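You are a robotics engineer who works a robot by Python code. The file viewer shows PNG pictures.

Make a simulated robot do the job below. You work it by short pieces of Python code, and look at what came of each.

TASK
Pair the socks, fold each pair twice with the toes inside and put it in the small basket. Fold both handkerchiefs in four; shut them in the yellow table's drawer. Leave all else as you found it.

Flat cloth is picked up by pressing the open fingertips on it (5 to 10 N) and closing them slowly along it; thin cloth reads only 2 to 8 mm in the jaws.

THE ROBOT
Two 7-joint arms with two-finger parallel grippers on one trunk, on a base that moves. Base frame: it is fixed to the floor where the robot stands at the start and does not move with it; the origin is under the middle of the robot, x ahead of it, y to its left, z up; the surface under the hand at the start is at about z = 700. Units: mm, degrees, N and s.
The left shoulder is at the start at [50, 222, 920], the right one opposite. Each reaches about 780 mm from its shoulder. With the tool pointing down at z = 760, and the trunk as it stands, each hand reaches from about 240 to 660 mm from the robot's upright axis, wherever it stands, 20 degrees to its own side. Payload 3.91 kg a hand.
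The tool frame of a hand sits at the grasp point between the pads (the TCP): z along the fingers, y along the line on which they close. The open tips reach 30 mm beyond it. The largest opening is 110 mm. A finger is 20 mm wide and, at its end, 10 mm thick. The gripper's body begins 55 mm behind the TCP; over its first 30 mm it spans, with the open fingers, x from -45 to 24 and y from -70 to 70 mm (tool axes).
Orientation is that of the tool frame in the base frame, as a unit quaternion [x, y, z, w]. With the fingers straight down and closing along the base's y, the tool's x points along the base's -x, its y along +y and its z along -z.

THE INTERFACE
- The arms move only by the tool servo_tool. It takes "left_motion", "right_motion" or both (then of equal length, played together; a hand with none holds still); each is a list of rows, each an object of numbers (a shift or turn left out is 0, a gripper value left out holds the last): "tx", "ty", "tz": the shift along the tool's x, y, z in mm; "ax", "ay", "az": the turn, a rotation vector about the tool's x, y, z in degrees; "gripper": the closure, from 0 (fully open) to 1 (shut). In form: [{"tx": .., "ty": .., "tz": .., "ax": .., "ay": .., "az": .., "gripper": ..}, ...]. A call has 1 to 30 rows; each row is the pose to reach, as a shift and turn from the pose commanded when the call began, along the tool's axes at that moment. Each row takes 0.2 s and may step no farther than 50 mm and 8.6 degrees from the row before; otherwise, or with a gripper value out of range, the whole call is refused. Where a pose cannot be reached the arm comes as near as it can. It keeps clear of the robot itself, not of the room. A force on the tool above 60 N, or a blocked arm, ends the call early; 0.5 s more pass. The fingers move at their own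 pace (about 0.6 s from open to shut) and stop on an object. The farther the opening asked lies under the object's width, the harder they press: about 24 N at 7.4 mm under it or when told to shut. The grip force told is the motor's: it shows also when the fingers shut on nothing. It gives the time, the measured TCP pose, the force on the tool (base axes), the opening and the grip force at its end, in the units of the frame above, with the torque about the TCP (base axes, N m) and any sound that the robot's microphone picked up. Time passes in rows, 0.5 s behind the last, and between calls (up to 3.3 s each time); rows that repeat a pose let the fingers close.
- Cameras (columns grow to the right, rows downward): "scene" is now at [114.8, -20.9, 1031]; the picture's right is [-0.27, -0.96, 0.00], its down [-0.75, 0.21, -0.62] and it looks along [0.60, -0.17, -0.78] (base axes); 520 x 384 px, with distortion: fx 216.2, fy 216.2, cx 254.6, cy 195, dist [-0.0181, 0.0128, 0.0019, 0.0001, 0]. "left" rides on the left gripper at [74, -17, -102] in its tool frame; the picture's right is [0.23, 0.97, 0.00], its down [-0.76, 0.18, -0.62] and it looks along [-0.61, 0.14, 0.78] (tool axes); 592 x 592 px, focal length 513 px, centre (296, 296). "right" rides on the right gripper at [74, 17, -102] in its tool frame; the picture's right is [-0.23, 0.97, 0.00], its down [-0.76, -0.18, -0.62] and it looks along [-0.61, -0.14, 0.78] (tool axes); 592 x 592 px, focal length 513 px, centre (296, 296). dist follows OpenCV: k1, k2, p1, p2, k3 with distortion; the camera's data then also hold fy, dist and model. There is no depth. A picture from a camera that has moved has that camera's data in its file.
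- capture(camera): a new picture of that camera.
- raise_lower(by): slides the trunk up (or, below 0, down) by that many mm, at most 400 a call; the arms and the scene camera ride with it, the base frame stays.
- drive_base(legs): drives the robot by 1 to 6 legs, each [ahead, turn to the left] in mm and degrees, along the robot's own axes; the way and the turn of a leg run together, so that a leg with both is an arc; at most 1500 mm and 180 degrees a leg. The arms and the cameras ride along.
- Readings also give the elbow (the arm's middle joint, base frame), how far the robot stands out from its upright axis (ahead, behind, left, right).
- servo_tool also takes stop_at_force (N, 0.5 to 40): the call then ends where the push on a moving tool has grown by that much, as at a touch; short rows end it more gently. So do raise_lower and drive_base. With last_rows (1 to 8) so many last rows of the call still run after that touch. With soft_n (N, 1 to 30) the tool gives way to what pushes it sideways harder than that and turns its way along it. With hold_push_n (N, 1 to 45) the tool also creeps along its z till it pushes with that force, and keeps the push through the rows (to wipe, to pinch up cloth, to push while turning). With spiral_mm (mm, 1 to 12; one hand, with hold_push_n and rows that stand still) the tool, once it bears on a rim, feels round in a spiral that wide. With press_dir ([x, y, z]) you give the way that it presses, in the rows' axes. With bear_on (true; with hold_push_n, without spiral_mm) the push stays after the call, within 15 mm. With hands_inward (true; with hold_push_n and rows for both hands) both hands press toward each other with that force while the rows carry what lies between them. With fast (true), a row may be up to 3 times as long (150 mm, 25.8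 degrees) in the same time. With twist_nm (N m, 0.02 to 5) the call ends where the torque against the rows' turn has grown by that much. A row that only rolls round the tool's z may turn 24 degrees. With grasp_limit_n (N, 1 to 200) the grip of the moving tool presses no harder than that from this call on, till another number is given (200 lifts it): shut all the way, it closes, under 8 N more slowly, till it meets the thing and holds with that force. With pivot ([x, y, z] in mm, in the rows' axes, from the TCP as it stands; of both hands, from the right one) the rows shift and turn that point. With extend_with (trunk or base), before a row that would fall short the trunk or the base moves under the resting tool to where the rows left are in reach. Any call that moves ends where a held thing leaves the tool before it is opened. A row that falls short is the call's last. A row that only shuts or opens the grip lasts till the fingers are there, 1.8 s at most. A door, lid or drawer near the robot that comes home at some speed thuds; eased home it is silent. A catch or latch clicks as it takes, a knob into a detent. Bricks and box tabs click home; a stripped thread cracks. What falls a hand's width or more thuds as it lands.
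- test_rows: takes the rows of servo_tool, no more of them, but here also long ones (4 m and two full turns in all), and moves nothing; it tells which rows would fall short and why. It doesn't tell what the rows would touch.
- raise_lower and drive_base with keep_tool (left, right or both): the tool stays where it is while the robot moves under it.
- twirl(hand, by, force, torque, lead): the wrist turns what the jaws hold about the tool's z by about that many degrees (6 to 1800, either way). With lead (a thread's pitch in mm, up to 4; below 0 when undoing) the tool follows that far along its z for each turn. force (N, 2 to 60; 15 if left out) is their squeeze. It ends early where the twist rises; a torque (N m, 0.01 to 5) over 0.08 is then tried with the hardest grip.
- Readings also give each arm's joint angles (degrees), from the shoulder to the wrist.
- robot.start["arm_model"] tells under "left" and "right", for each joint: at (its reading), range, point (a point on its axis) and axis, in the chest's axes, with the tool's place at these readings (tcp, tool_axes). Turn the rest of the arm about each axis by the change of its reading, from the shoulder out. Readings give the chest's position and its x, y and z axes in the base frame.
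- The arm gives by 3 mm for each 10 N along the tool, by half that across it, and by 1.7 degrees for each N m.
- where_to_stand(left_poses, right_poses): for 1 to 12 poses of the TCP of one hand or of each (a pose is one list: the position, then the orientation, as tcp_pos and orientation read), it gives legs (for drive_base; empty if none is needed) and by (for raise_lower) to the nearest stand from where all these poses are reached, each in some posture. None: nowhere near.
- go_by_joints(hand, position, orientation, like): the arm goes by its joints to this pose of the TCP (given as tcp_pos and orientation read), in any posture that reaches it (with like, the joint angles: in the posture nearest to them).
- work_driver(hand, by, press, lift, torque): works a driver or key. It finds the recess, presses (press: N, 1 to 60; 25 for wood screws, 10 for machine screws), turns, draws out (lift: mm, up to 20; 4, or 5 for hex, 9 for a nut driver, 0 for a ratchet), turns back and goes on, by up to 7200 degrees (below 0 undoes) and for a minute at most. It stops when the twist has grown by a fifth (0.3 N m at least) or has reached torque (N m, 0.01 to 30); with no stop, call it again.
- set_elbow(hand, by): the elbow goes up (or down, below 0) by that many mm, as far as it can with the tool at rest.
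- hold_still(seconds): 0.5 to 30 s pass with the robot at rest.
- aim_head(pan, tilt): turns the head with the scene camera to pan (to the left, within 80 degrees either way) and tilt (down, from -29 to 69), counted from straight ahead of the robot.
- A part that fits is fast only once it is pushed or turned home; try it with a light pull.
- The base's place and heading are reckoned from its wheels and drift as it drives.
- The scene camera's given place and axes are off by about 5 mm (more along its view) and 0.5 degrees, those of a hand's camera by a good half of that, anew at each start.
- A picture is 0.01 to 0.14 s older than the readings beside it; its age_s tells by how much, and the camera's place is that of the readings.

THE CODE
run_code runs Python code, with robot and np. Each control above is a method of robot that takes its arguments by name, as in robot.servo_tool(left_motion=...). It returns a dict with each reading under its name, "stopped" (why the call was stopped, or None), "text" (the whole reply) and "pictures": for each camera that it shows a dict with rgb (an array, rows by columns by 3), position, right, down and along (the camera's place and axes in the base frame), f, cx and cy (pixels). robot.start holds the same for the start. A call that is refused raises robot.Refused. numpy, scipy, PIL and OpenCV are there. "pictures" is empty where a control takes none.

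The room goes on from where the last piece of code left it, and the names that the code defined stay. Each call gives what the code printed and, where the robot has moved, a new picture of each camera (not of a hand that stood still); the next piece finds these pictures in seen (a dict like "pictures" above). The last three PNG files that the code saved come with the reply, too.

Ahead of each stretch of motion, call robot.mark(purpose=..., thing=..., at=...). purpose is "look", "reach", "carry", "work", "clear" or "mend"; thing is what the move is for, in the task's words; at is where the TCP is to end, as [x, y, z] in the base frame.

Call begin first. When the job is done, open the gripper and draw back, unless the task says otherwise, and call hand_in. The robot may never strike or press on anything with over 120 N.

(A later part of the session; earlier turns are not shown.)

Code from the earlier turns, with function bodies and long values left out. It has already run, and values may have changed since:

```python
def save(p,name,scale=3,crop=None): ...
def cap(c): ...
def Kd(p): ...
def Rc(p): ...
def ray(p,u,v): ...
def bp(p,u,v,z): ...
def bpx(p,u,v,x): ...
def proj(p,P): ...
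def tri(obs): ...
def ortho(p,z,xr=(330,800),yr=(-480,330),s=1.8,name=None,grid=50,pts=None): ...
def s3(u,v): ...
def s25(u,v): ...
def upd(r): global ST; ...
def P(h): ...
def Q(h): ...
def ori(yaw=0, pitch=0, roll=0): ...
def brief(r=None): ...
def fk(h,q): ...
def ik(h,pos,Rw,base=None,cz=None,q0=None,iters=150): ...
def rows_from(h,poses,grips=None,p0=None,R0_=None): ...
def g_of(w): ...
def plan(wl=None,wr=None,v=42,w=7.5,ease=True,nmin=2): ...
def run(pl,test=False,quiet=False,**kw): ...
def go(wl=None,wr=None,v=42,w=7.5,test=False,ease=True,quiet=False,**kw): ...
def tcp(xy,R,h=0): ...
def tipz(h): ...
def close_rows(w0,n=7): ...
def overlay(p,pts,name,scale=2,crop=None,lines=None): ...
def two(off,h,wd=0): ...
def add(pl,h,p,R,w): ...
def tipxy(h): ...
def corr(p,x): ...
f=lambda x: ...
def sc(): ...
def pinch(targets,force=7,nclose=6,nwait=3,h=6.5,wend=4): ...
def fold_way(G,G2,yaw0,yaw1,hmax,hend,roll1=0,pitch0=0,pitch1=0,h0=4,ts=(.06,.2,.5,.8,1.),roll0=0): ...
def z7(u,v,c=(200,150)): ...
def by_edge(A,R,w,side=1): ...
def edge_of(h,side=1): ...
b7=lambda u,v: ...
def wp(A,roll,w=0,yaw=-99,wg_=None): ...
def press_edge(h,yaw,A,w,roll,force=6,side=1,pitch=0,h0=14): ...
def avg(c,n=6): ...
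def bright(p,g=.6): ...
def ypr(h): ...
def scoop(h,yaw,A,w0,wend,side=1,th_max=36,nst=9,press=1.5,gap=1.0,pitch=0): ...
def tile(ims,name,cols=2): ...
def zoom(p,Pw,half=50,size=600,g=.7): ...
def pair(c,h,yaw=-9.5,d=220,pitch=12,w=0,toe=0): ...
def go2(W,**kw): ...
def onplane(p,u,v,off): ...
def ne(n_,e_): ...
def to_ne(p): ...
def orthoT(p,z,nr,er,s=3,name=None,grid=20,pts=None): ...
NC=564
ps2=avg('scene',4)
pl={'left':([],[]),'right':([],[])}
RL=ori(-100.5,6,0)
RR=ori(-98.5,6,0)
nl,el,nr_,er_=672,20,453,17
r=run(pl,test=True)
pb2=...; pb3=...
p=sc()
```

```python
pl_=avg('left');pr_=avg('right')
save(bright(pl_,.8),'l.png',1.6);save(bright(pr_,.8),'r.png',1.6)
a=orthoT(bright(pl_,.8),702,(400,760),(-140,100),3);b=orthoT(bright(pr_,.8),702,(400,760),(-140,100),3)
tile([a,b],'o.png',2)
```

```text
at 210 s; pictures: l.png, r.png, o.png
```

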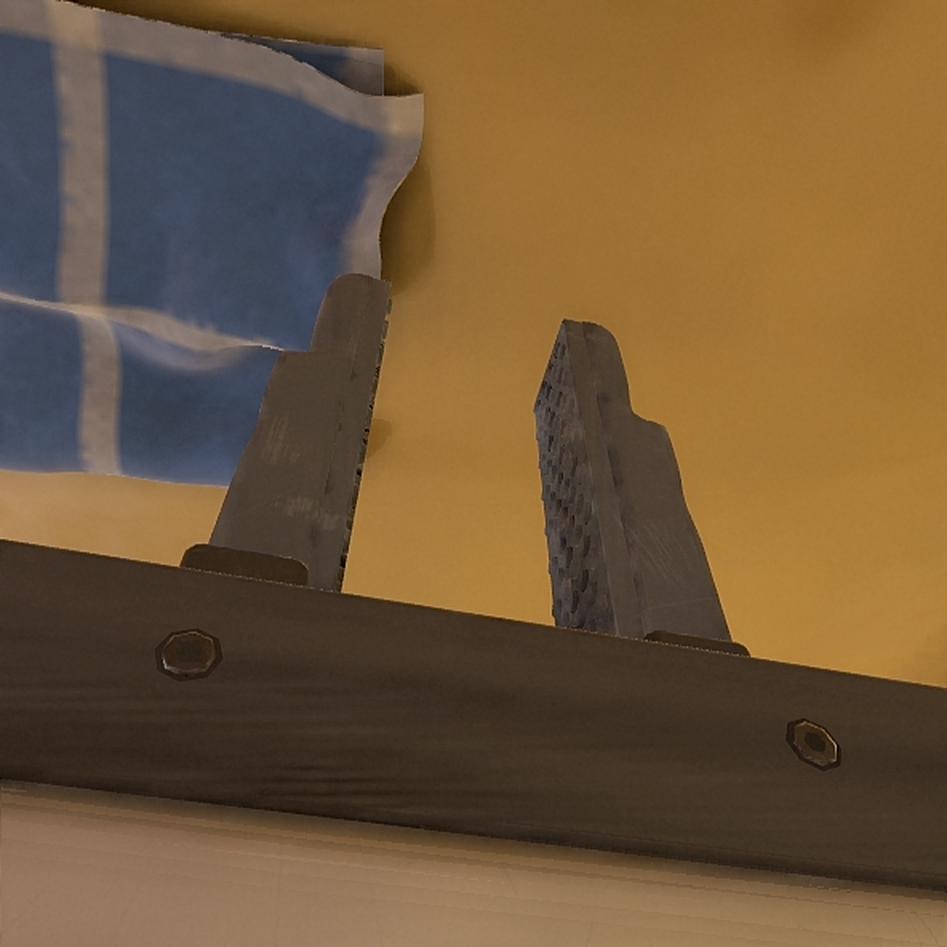

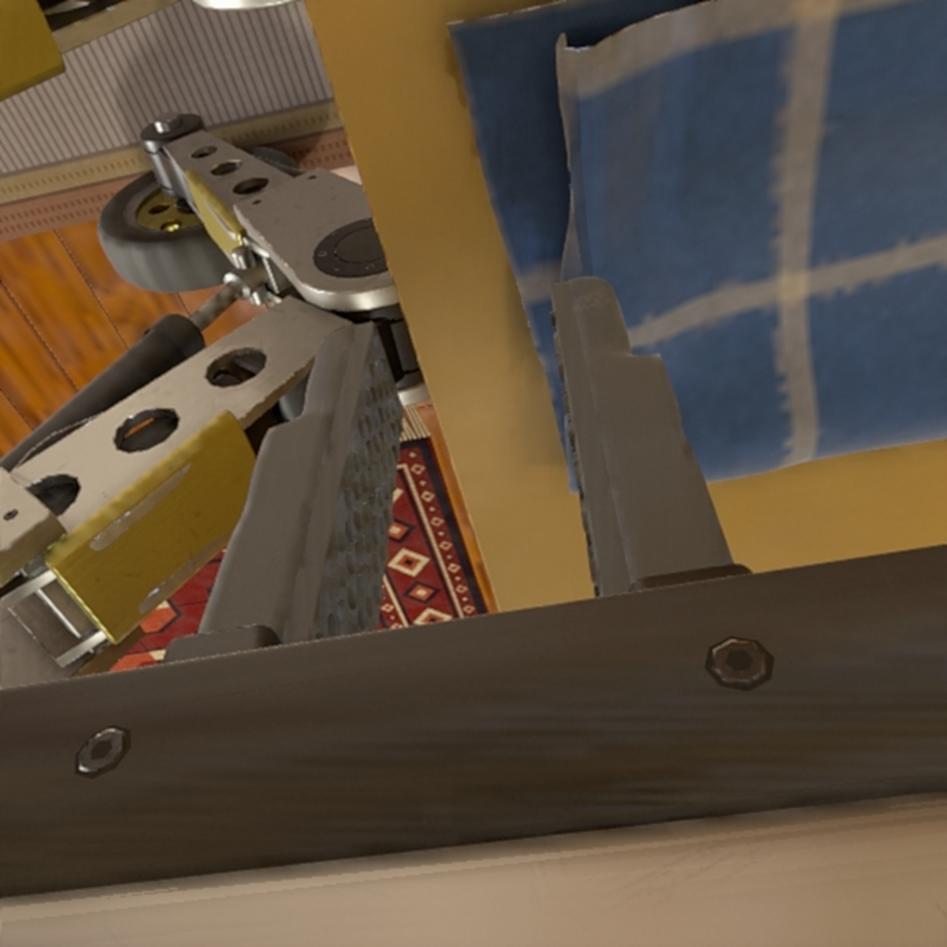

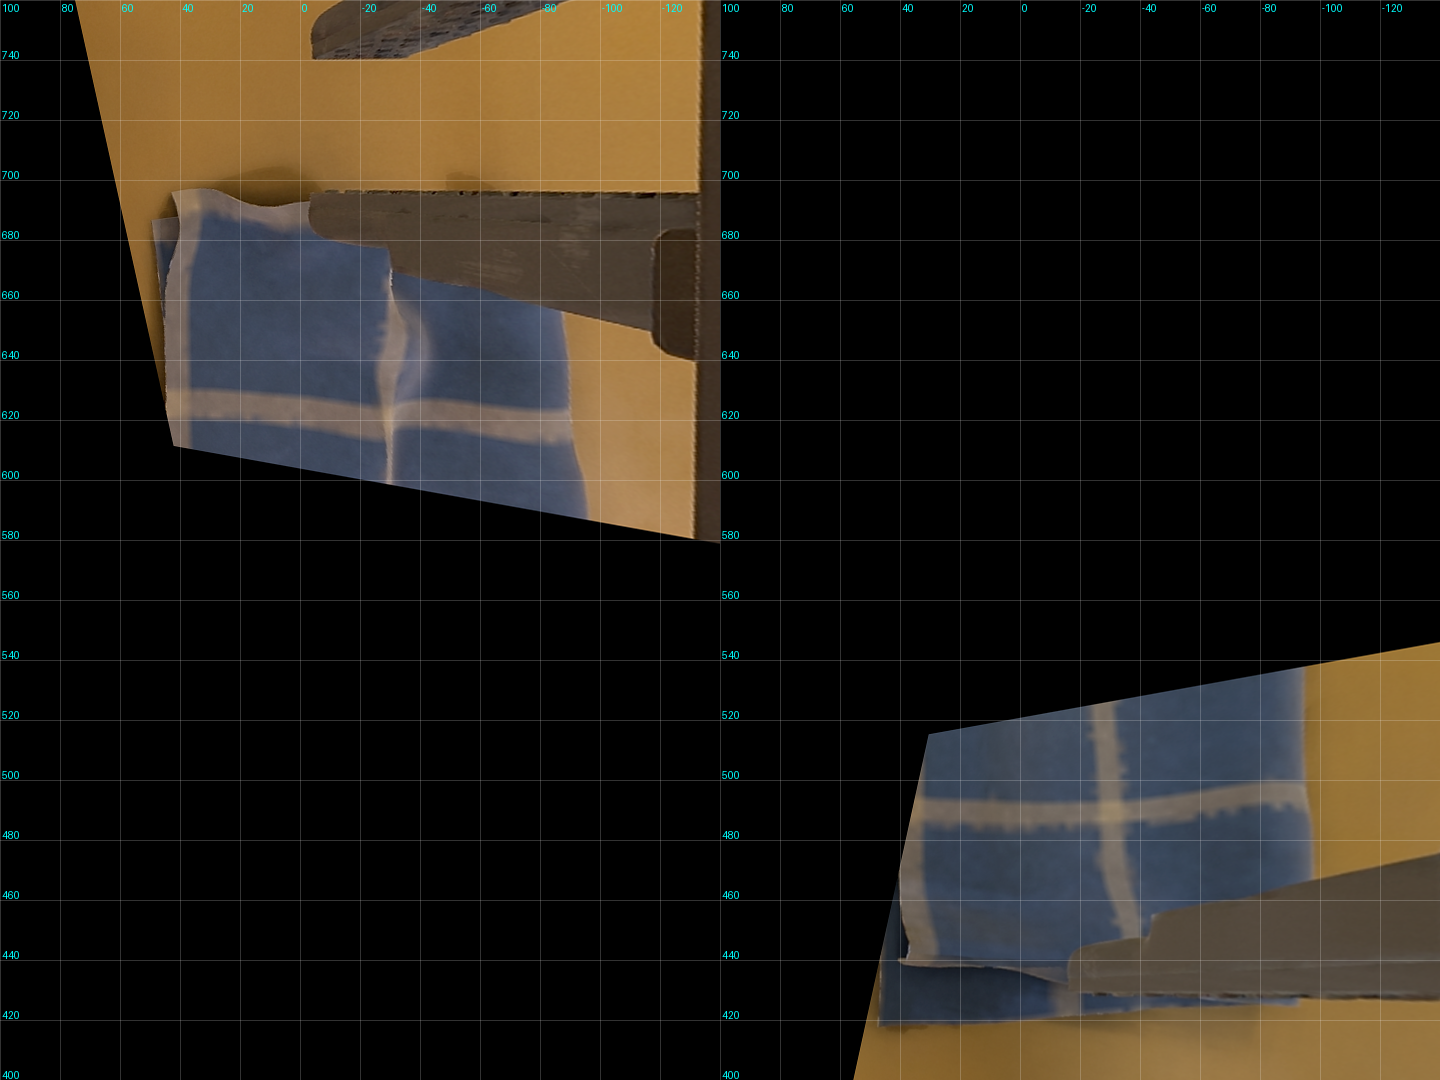

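```python
YW=-99.5
def duo(n_,h,el=26,er=-76,pl=12,pr=-17,roll=0,w=0):
    a=ori(YW,pl,roll);b=ori(YW,pr,roll)
    return (tcp(ne(n_,el),a,h),a,w),(tcp(ne(n_,er),b,h),b,w)
print('tool +y',ori(YW,0,0).apply([0,1,0]).round(2),'z roll20',ori(YW,12,20).apply([0,0,1]).round(2))
a1=ori(YW,9,0);b1=ori(YW,-14,0)
W0=[((tcp(ne(645,26),a1,50),a1,30),(tcp(ne(475,-68),b1,52),b1,30)),duo(558,18,w=30)]
Wf=[duo(558,2),duo(565,70),duo(595,135),duo(575,115,roll=4),duo(540,103,roll=8),duo(465,42,roll=20),duo(438,6,roll=25)]
go2(W0,test=True)
go2(W0+Wf,test=True)
for a,b in Wf: print(ik('left',a[0],a[1]),ik('right',b[0],b[1]))
```

```text
tool +y [ 0.99 -0.17  0.  ] z roll20 [ 0.31 -0.25 -0.92]
7 rows: every row is in reach
16 rows: left hand would fall short: row 14, 15, 16 (row 14: joint 4 at its end (1 is at the shoulder); short by 15.0 mm and 2.0 degrees; the last pose is in reach with the trunk moved by 100.0 mm; with extend_with the robot looks for a place from which the rows are in reach)
(array([  77.,   42., -100.,  111.,   77.,  -64.,  -16.]), 0.0, 0.0, array([516., 253., 994.])) (array([  88.,   23., -114.,  102.,  -93.,   50.,  -14.]), 0.1, 0.0, array([ 414., -469., 1033.]))
(array([ 84.,  43., -96., 114.,  86., -71., -17.]), 0.0, 0.0, array([ 518.,  259., 1025.])) (array([  93.,   26., -107.,  105.,  -86.,   58.,  -15.]), 0.1, 0.0, array([ 408., -479., 1061.]))
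(array([ 91.,  42., -90., 108.,  95., -79., -21.]), 0.0, 0.0, array([ 523.,  251., 1053.])) (array([ 97.,  25., -99.,  99., -78.,  67., -21.]), 0.0, 0.0, array([ 408., -477., 1083.]))
(array([ 89.,  44., -93., 117.,  87., -75., -14.]), 0.0, 0.0, array([ 517.,  263., 1047.])) (array([  98.,   27., -104.,  108.,  -86.,   61.,  -12.]), 0.0, 0.0, array([ 403., -484., 1084.]))
(array([ 88.,  47., -96., 128.,  78., -73.,  -4.]), 0.2, 0.0, array([ 510.,  274., 1043.])) (array([ 100.,   28., -108.,  119.,  -97.,   57.,    1.]), 0.0, 0.0, array([ 399., -488., 1092.]))
(array([  76.,   45., -108.,  141.,   38.,  -79.,   23.]), 29.9, 4.7, array([507., 267., 991.])) (array([  98.,   17., -124.,  136., -138.,   61.,   46.]), 0.0, 0.0, array([ 427., -444., 1081.]))
(array([  65.,   41., -115.,  141.,   17.,  -85.,   29.]), 33.6, 5.3, array([499., 256., 945.])) (array([  93.,    8., -133.,  137., -153.,   71.,   62.]), 0.0, 0.0, array([ 446., -399., 1051.]))
at 210 s; pictures: scene
```

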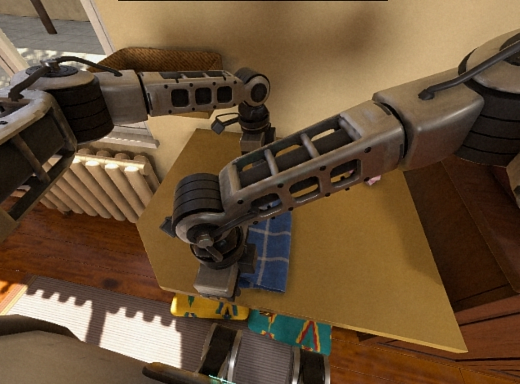

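```python
Wf=[duo(558,2),duo(570,70),duo(612,135),duo(598,116,roll=2),duo(562,103,roll=4),duo(490,42,roll=8),duo(462,5,roll=10)]
go2(W0+Wf,test=True)
for a,b in Wf: print(ik('left',a[0],a[1]),ik('right',b[0],b[1]))
```

```text
16 rows: every row is in reach
(array([  77.,   42., -100.,  111.,   77.,  -64.,  -16.]), 0.0, 0.0, array([516., 253., 994.])) (array([  88.,   23., -114.,  102.,  -93.,   50.,  -14.]), 0.1, 0.0, array([ 414., -469., 1033.]))
(array([ 84.,  43., -95., 113.,  86., -72., -17.]), 0.0, 0.0, array([ 519.,  257., 1025.])) (array([  93.,   25., -107.,  104.,  -86.,   58.,  -16.]), 0.1, 0.0, array([ 409., -478., 1061.]))
(array([ 90.,  40., -90., 104.,  95., -79., -24.]), 0.1, 0.0, array([ 526.,  244., 1053.])) (array([ 97.,  24., -99.,  95., -77.,  68., -24.]), 0.1, 0.0, array([ 412., -472., 1080.]))
(array([ 89.,  42., -92., 109.,  91., -76., -20.]), 0.1, 0.0, array([ 522.,  253., 1046.])) (array([  96.,   25., -102.,  100.,  -82.,   63.,  -19.]), 0.0, 0.0, array([ 408., -477., 1078.]))
(array([ 88.,  45., -94., 119.,  85., -73., -12.]), 0.0, 0.0, array([ 515.,  266., 1042.])) (array([  98.,   27., -105.,  111.,  -89.,   59.,   -9.]), 0.0, 0.0, array([ 402., -485., 1082.]))
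(array([  80.,   47., -103.,  135.,   62.,  -70.,    6.]), 0.0, 0.0, array([ 506.,  275., 1009.])) (array([  96.,   25., -118.,  126., -114.,   52.,   18.]), 0.0, 0.0, array([ 410., -476., 1072.]))
(array([  73.,   46., -108.,  137.,   47.,  -70.,   13.]), 0.0, 0.0, array([502., 273., 981.])) (array([  93.,   21., -124.,  129., -130.,   52.,   32.]), 0.1, 0.0, array([ 420., -460., 1053.]))
at 210 s; pictures: scene
```

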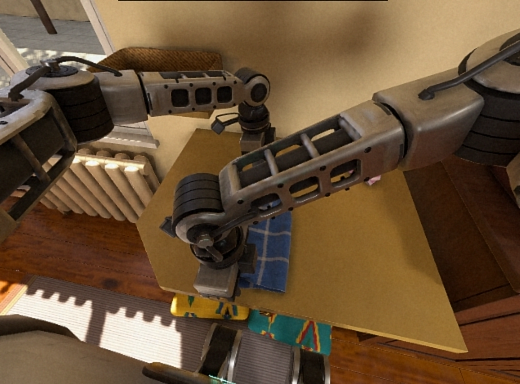

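```python
robot.mark(purpose='reach',thing='blue handkerchief, middle line',at=[float(a) for a in W0[-1][0][0]])
go2(W0)
pl_=avg('left',3);pr_=avg('right',3)
a=orthoT(bright(pl_,.8),703,(460,660),(-140,100),3,pts=[ne(558,26),ne(558,-76)]);b=orthoT(bright(pr_,.8),703,(460,660),(-140,100),3,pts=[ne(558,26),ne(558,-76)])
tile([a,b],'o.png',2)
save(sc(),'s.png',2)
```

```text
t=212.2 stopped=None base=[158.6, -85.0, -12.1] chestz=1052
 left pos=[555.6, -61.5, 750.1] ypr=(-99,12,-0) F=[1.4, 0.1, -0.7] w=29.8 gf=0.1 q=[79.4, 42.3, -100.4, 112.5, 79.1, -65.7, -16.0] el=[517.0, 253.0, 1006.0]
 right pos=[535.4, -177.1, 748.7] ypr=(-100,-17,0) F=[-1.2, -0.7, -0.7] w=30.2 gf=0.0 q=[89.5, 23.5, -113.0, 103.6, -92.2, 51.1, -13.0] el=[414.0, -473.0, 1042.0] ["left joints allow a turn about the tool's z of: [150.0, -190.0]", "right joints allow a turn about the tool's z of: [180.0, -150.0]"]
at 212 s; pictures: scene, right, left, o.png, s.png
```

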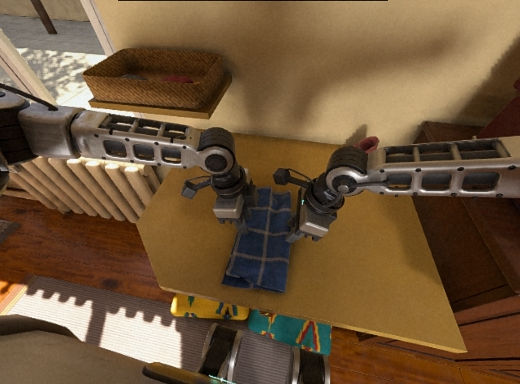

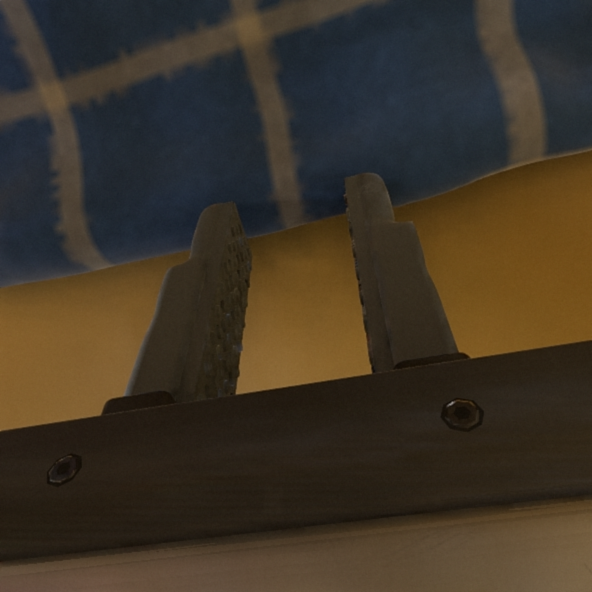

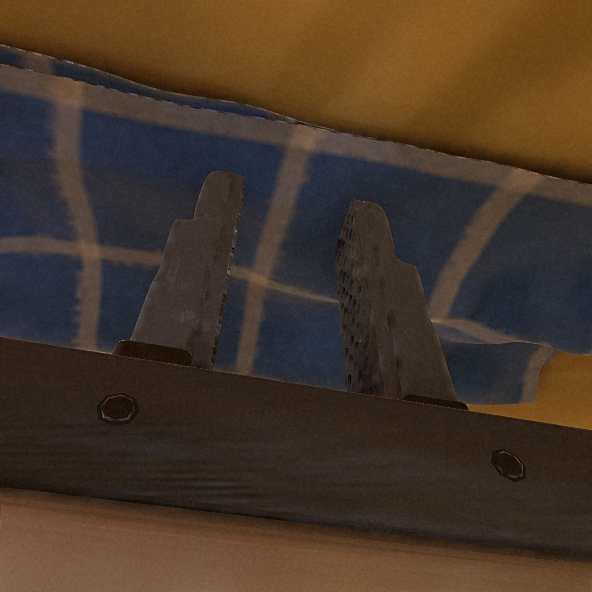

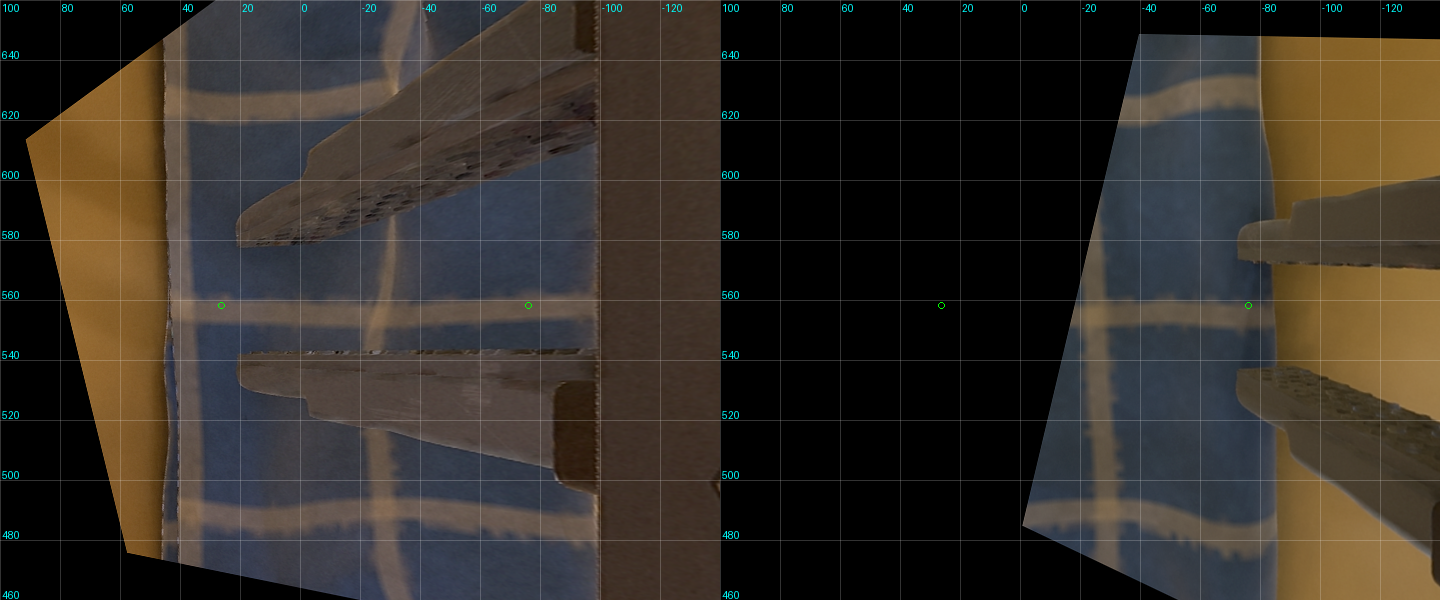

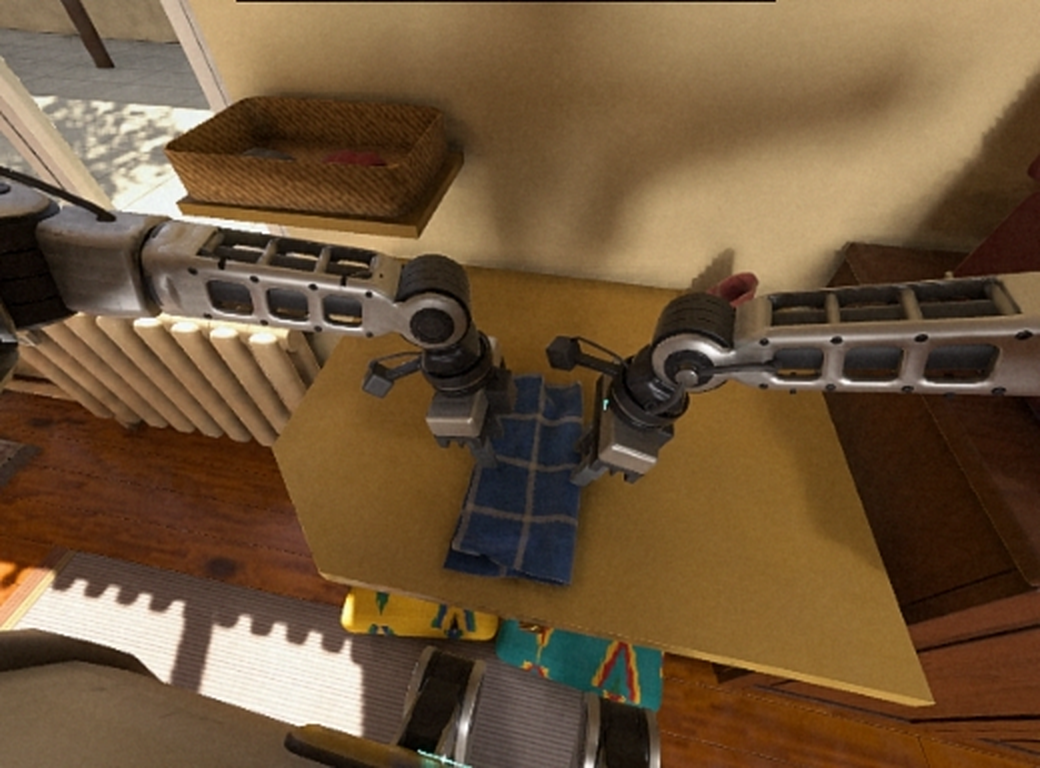

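```python
EL,ER=26,-65
Ra=ori(YW,11,0);Rb=ori(YW,-16,0)
robot.mark(purpose='reach',thing='blue handkerchief, pinch at the middle line',at=[float(a) for a in tcp(ne(558,EL),Ra,2)])
pinch({'left':(ne(558,EL),Ra,30,0),'right':(ne(558,ER),Rb,30,0)},force=7,h=3)
```

```text
t=216.4 stopped=None base=[158.6, -85.0, -12.1] chestz=1052
 left pos=[555.5, -61.7, 733.2] ypr=(-99,12,0) F=[0.0, -0.6, 7.5] w=7.4 gf=22.1 q=[77.2, 41.6, -101.0, 111.0, 76.8, -64.3, -15.9] el=[516.0, 251.0, 996.0]
 right pos=[539.2, -161.2, 733.1] ypr=(-99,-16,-0) F=[0.5, -0.9, 6.9] w=1.8 gf=23.6 q=[87.4, 19.4, -113.2, 99.8, -93.2, 51.0, -12.3] el=[424.0, -455.0, 1031.0] ["left joints allow a turn about the tool's z of: [160.0, -190.0]", "right joints allow a turn about the tool's z of: [180.0, -160.0]"]
{'left': 701.8, 'right': 701.5}
at 216 s; pictures: scene, right, left
```

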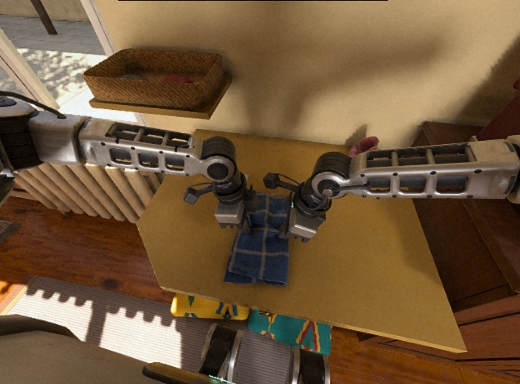

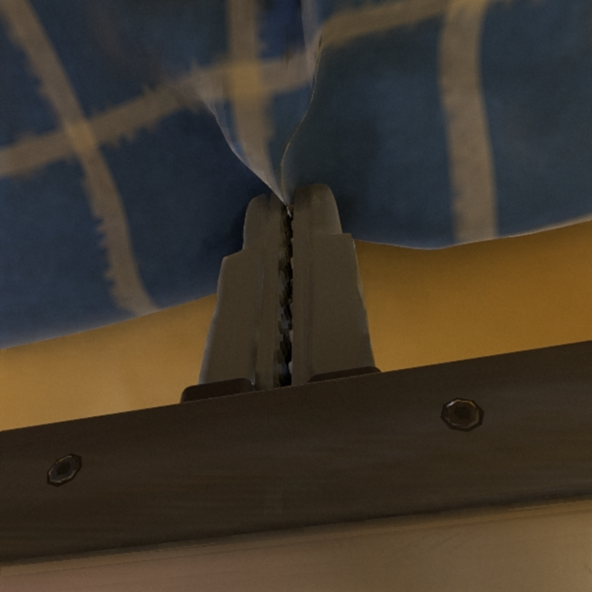

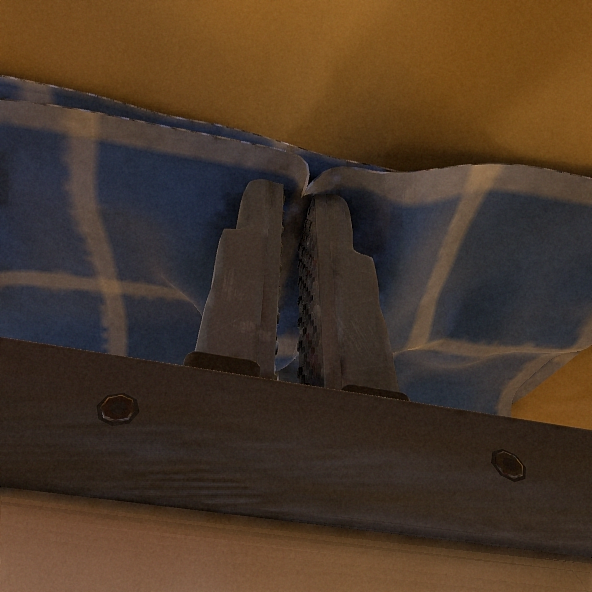

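```python
pl_=avg('left',6);pr_=avg('right',6)
save(bright(pl_,.55),'l.png',4,(170,100,450,400));save(bright(pr_,.55),'r.png',3,(120,20,460,340))
```

```text
at 216 s; pictures: l.png, r.png
```

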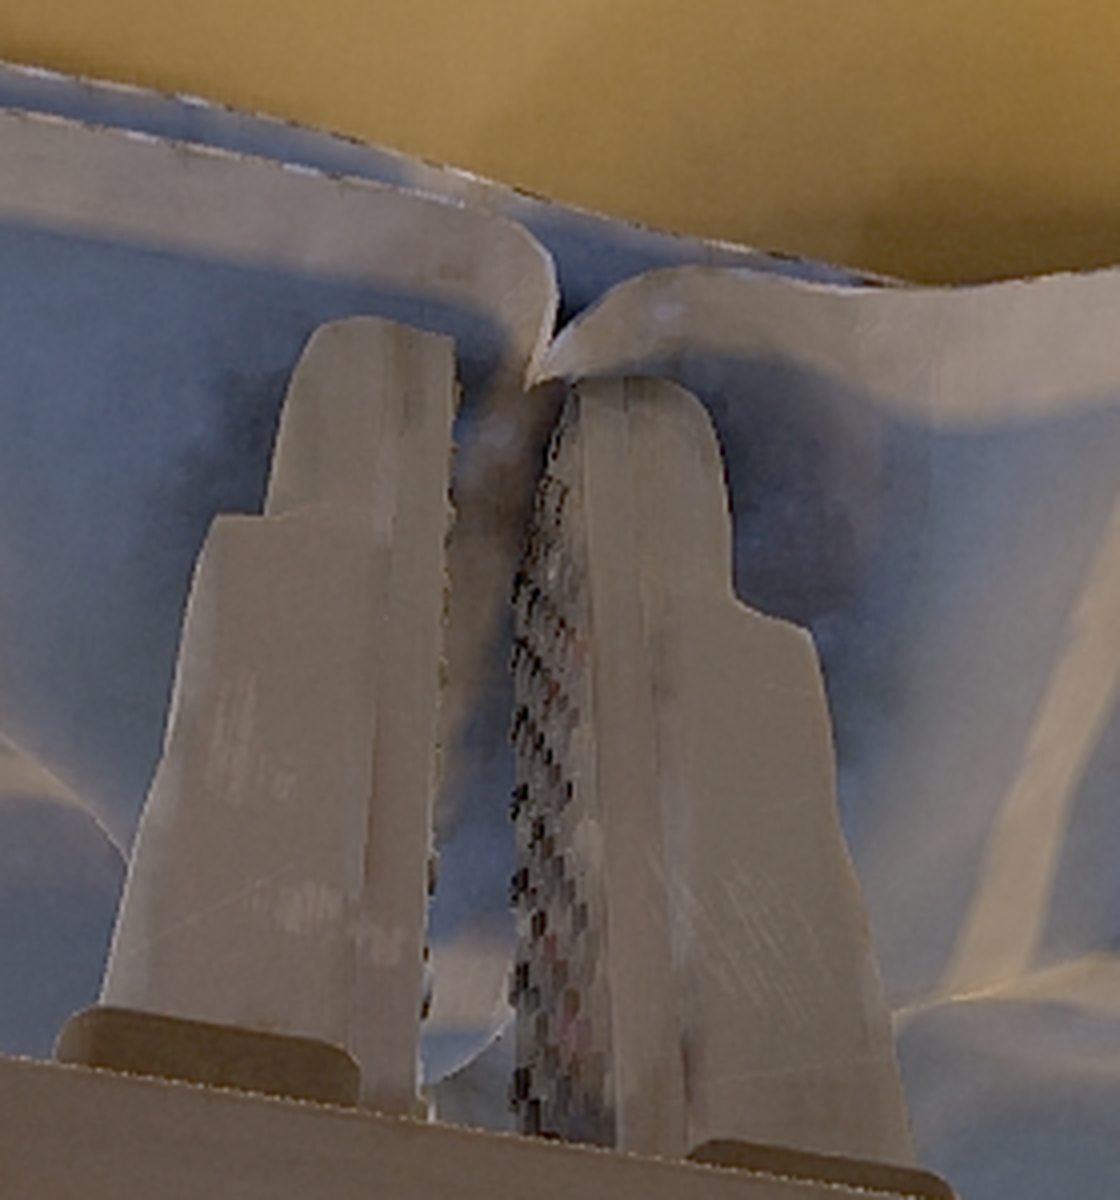

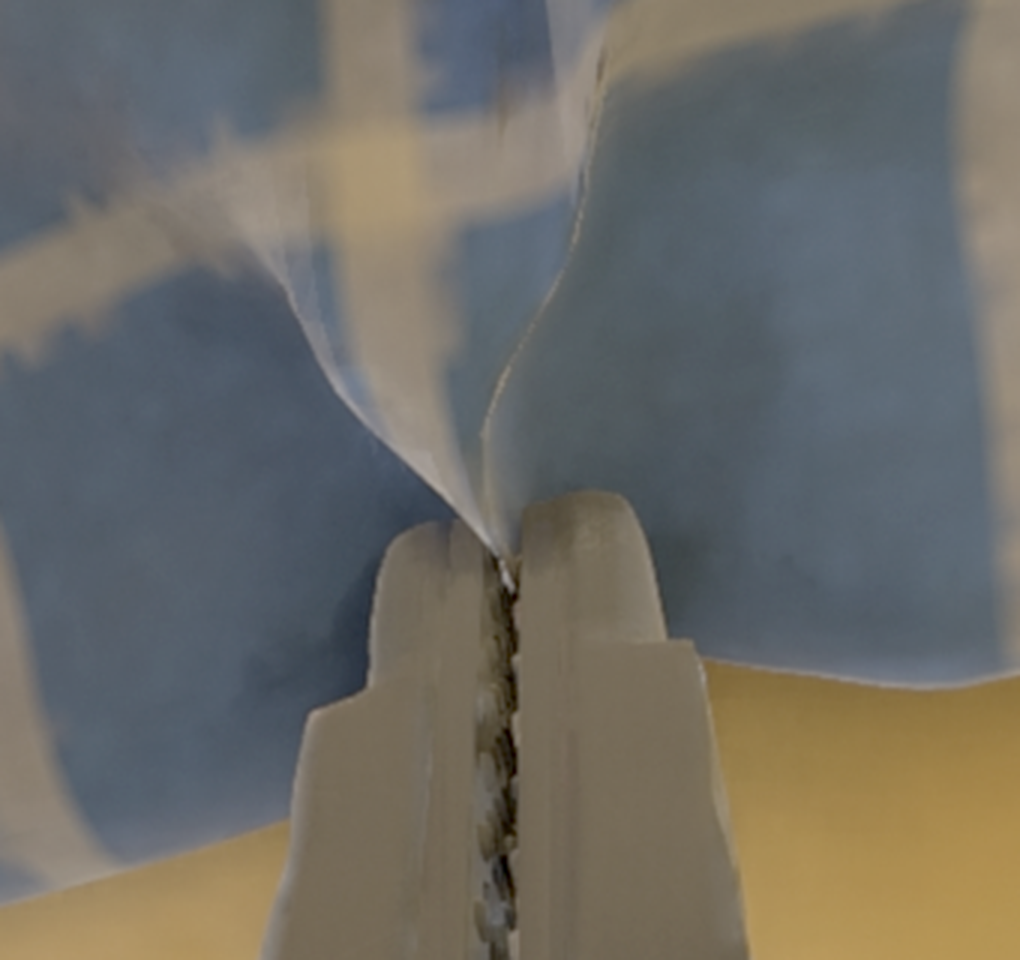

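```python
ps=avg('scene',6)
a=orthoT(bright(pl_,.6),702,(480,640),(-20,80),6,grid=10);b=orthoT(bright(ps,.7),702,(400,720),(-120,80),3)
tile([a,b],'o.png',2)
```

```text
at 216 s; pictures: o.png
```

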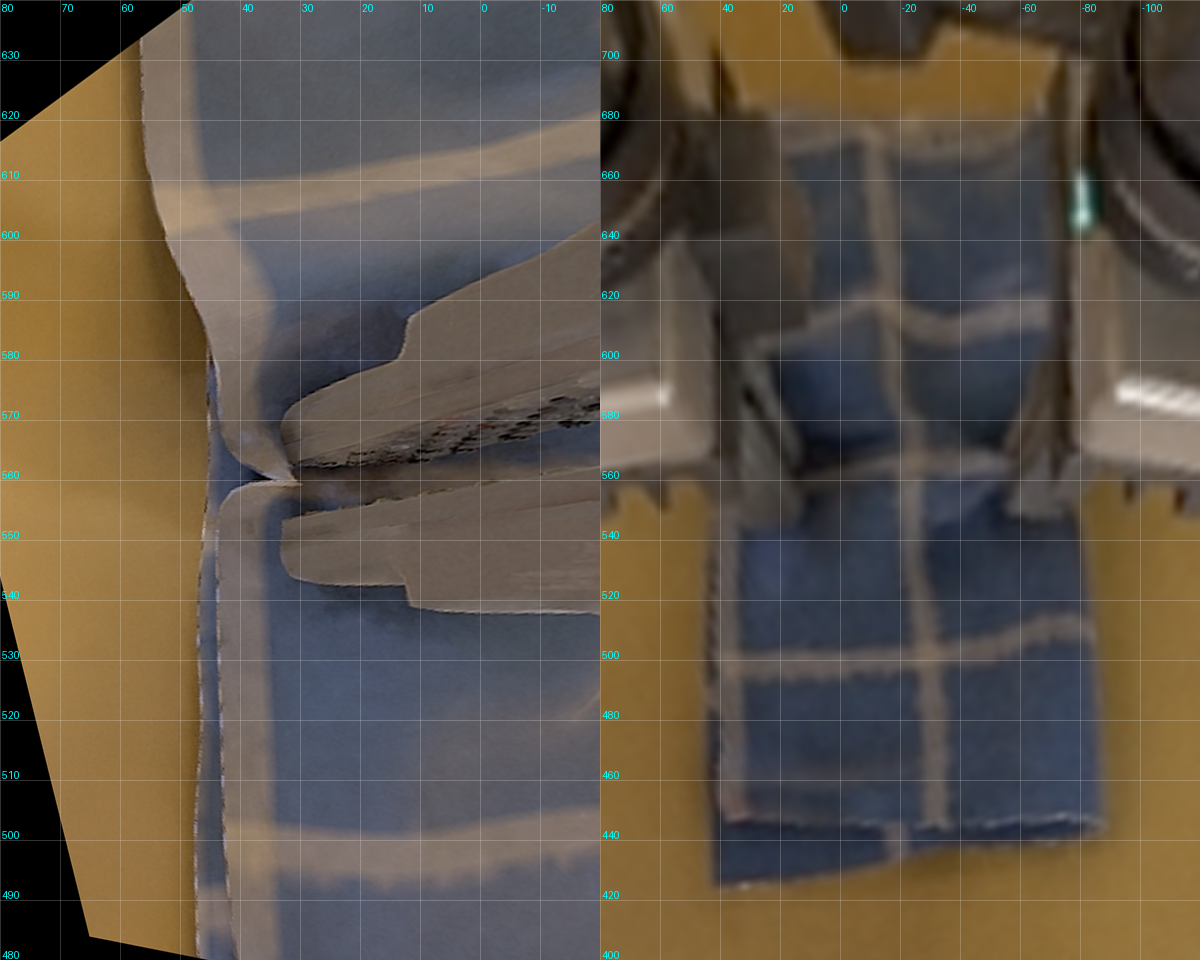

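```python
Wl=[duo(558,30,EL,ER,11,-16)]
robot.mark(purpose='work',thing='blue handkerchief, second fold: lift at the middle',at=[float(a) for a in Wl[-1][0][0]])
go2(Wl,v=20)
pl_=avg('left',4);save(bright(pl_,.6),'l.png',2);save(bright(avg('scene',4),.8),'s.png',6,(190,160,350,310))
```

```text
t=217.4 stopped=None base=[158.6, -85.0, -12.1] chestz=1052
 left pos=[554.9, -61.0, 758.7] ypr=(-100,11,-0) F=[-0.7, -1.7, -0.9] w=7.2 gf=21.7 q=[79.9, 42.1, -99.3, 113.1, 79.7, -68.0, -15.5] el=[518.0, 252.0, 1008.0]
 right pos=[537.8, -164.6, 758.1] ypr=(-99,-16,-0) F=[1.2, 1.7, -1.2] w=1.8 gf=24.4 q=[90.1, 21.1, -111.5, 102.5, -91.0, 53.4, -12.2] el=[421.0, -462.0, 1045.0] ["left joints allow a turn about the tool's z of: [150.0, -190.0]", "right joints allow a turn about the tool's z of: [180.0, -160.0]"]
at 217 s; pictures: scene, right, left, l.png, s.png
```

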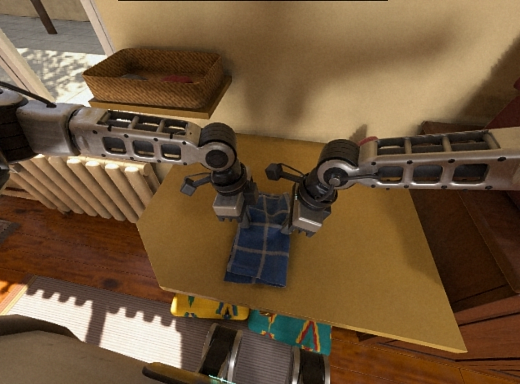

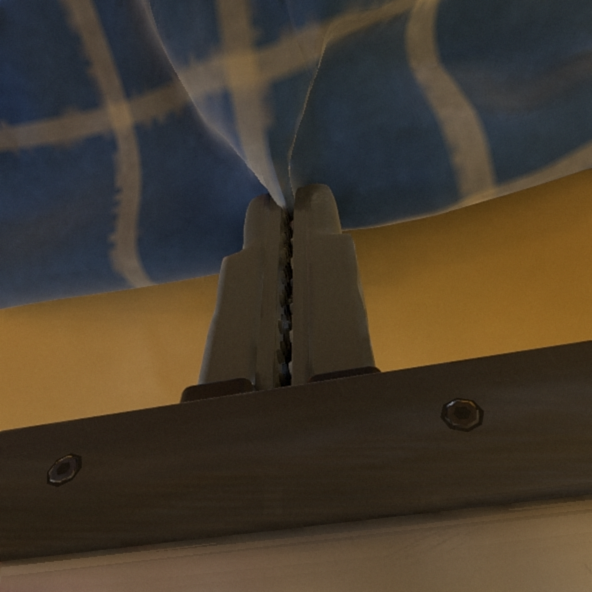

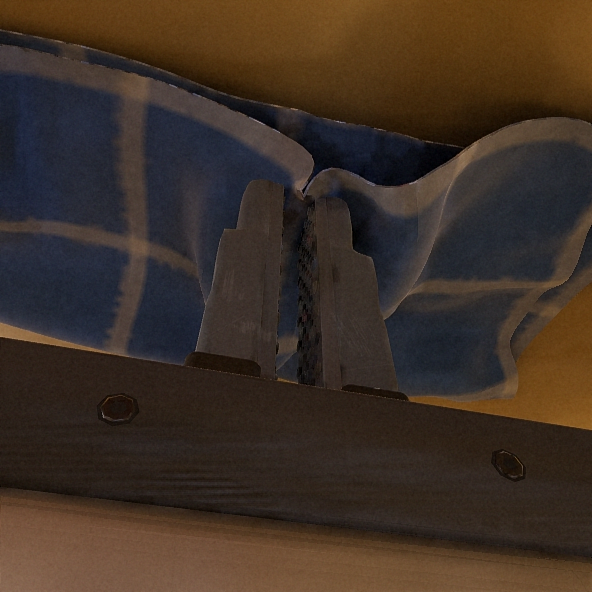

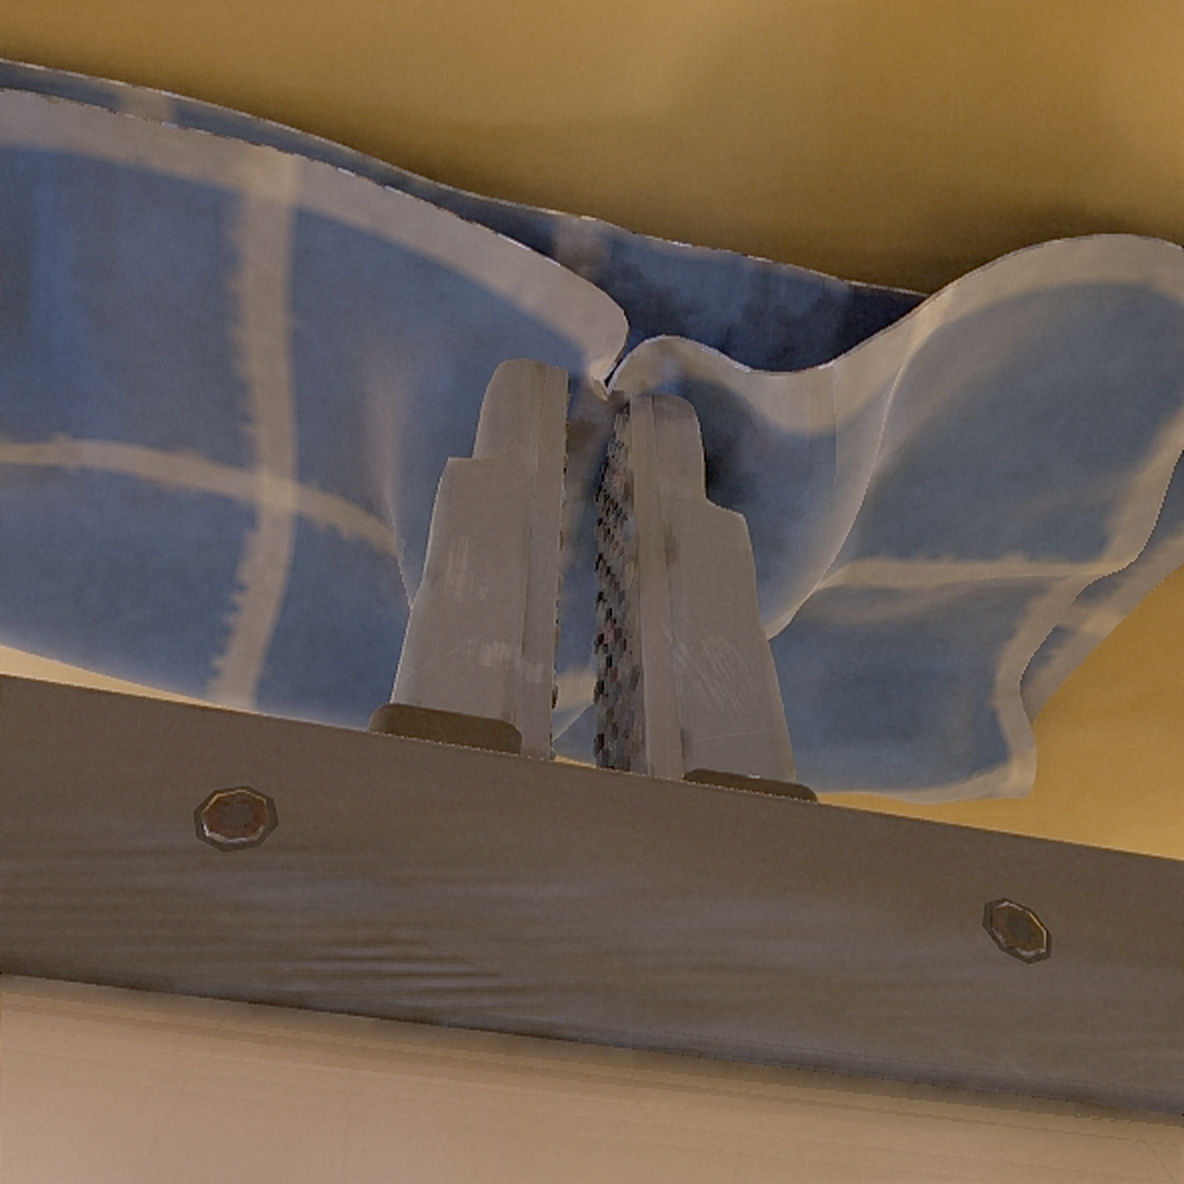

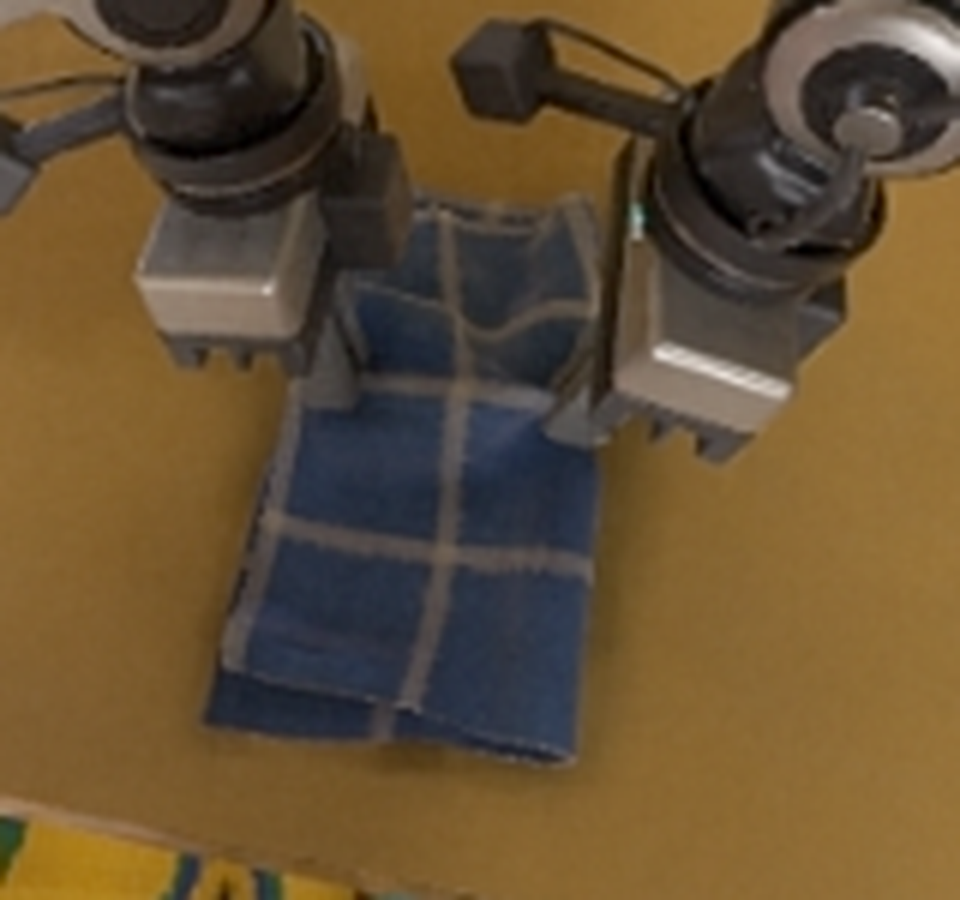

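```python
for z in (702,710,720,728):
    print(z,proj(pl_,np.r_[ne(552,46),z])[0].round(0),to_ne(bp(pl_,290,108,z)[:2]).round(1),to_ne(bp(pl_,75,45,z)[:2]).round(1),to_ne(bp(pl_,460,147,z)[:2]).round(1))
print(np.array(pl_['position']).round(0),to_ne(np.array(pl_['position'][:2])))
```

```text
702 [295. 100.] [551.1  43.1] [488.7  46.9] [606.1  43.3]
710 [294. 114.] [550.6  47.5] [491.7  51.1] [602.6  47.7]
720 [292. 133.] [550.  53.] [495.4  56.3] [598.1  53.2]
728 [290. 149.] [549.5  57.5] [498.3  60.5] [594.5  57.6]
[555.  31. 846.] [541.82098 122.47882]
at 217 s; pictures: none, as the robot has not moved
```

```python
Ra=ori(YW,15,0)
robot.mark(purpose='mend',thing='blue handkerchief, regrip to take both layers',at=[float(a) for a in tcp(ne(558,17),Ra,2)])
pl=plan([(tcp(ne(558,18),Ra,10),Ra,0),(tcp(ne(558,17),Ra,1.2),Ra,0)],None,v=16)
for w in (14,22,30,37,42): add(pl,'left',tcp(ne(558,17),Ra,.8),Ra,w)
add(pl,'left',tcp(ne(558,19),Ra,7),Ra,42);add(pl,'left',tcp(ne(558,30),Ra,13),Ra,42);add(pl,'left',tcp(ne(558,36),Ra,14),Ra,42)
run(pl)
pl_=avg('left',4);save(bright(pl_,.6),'l.png',2)
orthoT(bright(pl_,.6),703,(480,640),(-20,80),6,'o.png',grid=10)
```

```text
t=220.3 stopped=None base=[158.6, -85.0, -12.1] chestz=1052
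 left pos=[557.8, -48.5, 744.8] ypr=(-99,15,-0) F=[-0.1, -0.9, -1.0] w=42.2 gf=0.1 q=[76.8, 46.3, -98.8, 113.1, 79.1, -63.2, -19.9] el=[505.0, 272.0, 999.0]
 right pos=[537.9, -165.2, 757.9] ypr=(-99,-16,-0) F=[0.6, 0.3, -0.8] w=1.8 gf=24.5 q=[90.1, 21.1, -111.5, 102.5, -91.0, 53.4, -12.2] el=[421.0, -462.0, 1045.0] ["left joints allow a turn about the tool's z of: [150.0, -190.0]"]
at 220 s; pictures: scene, left, l.png, o.png
```

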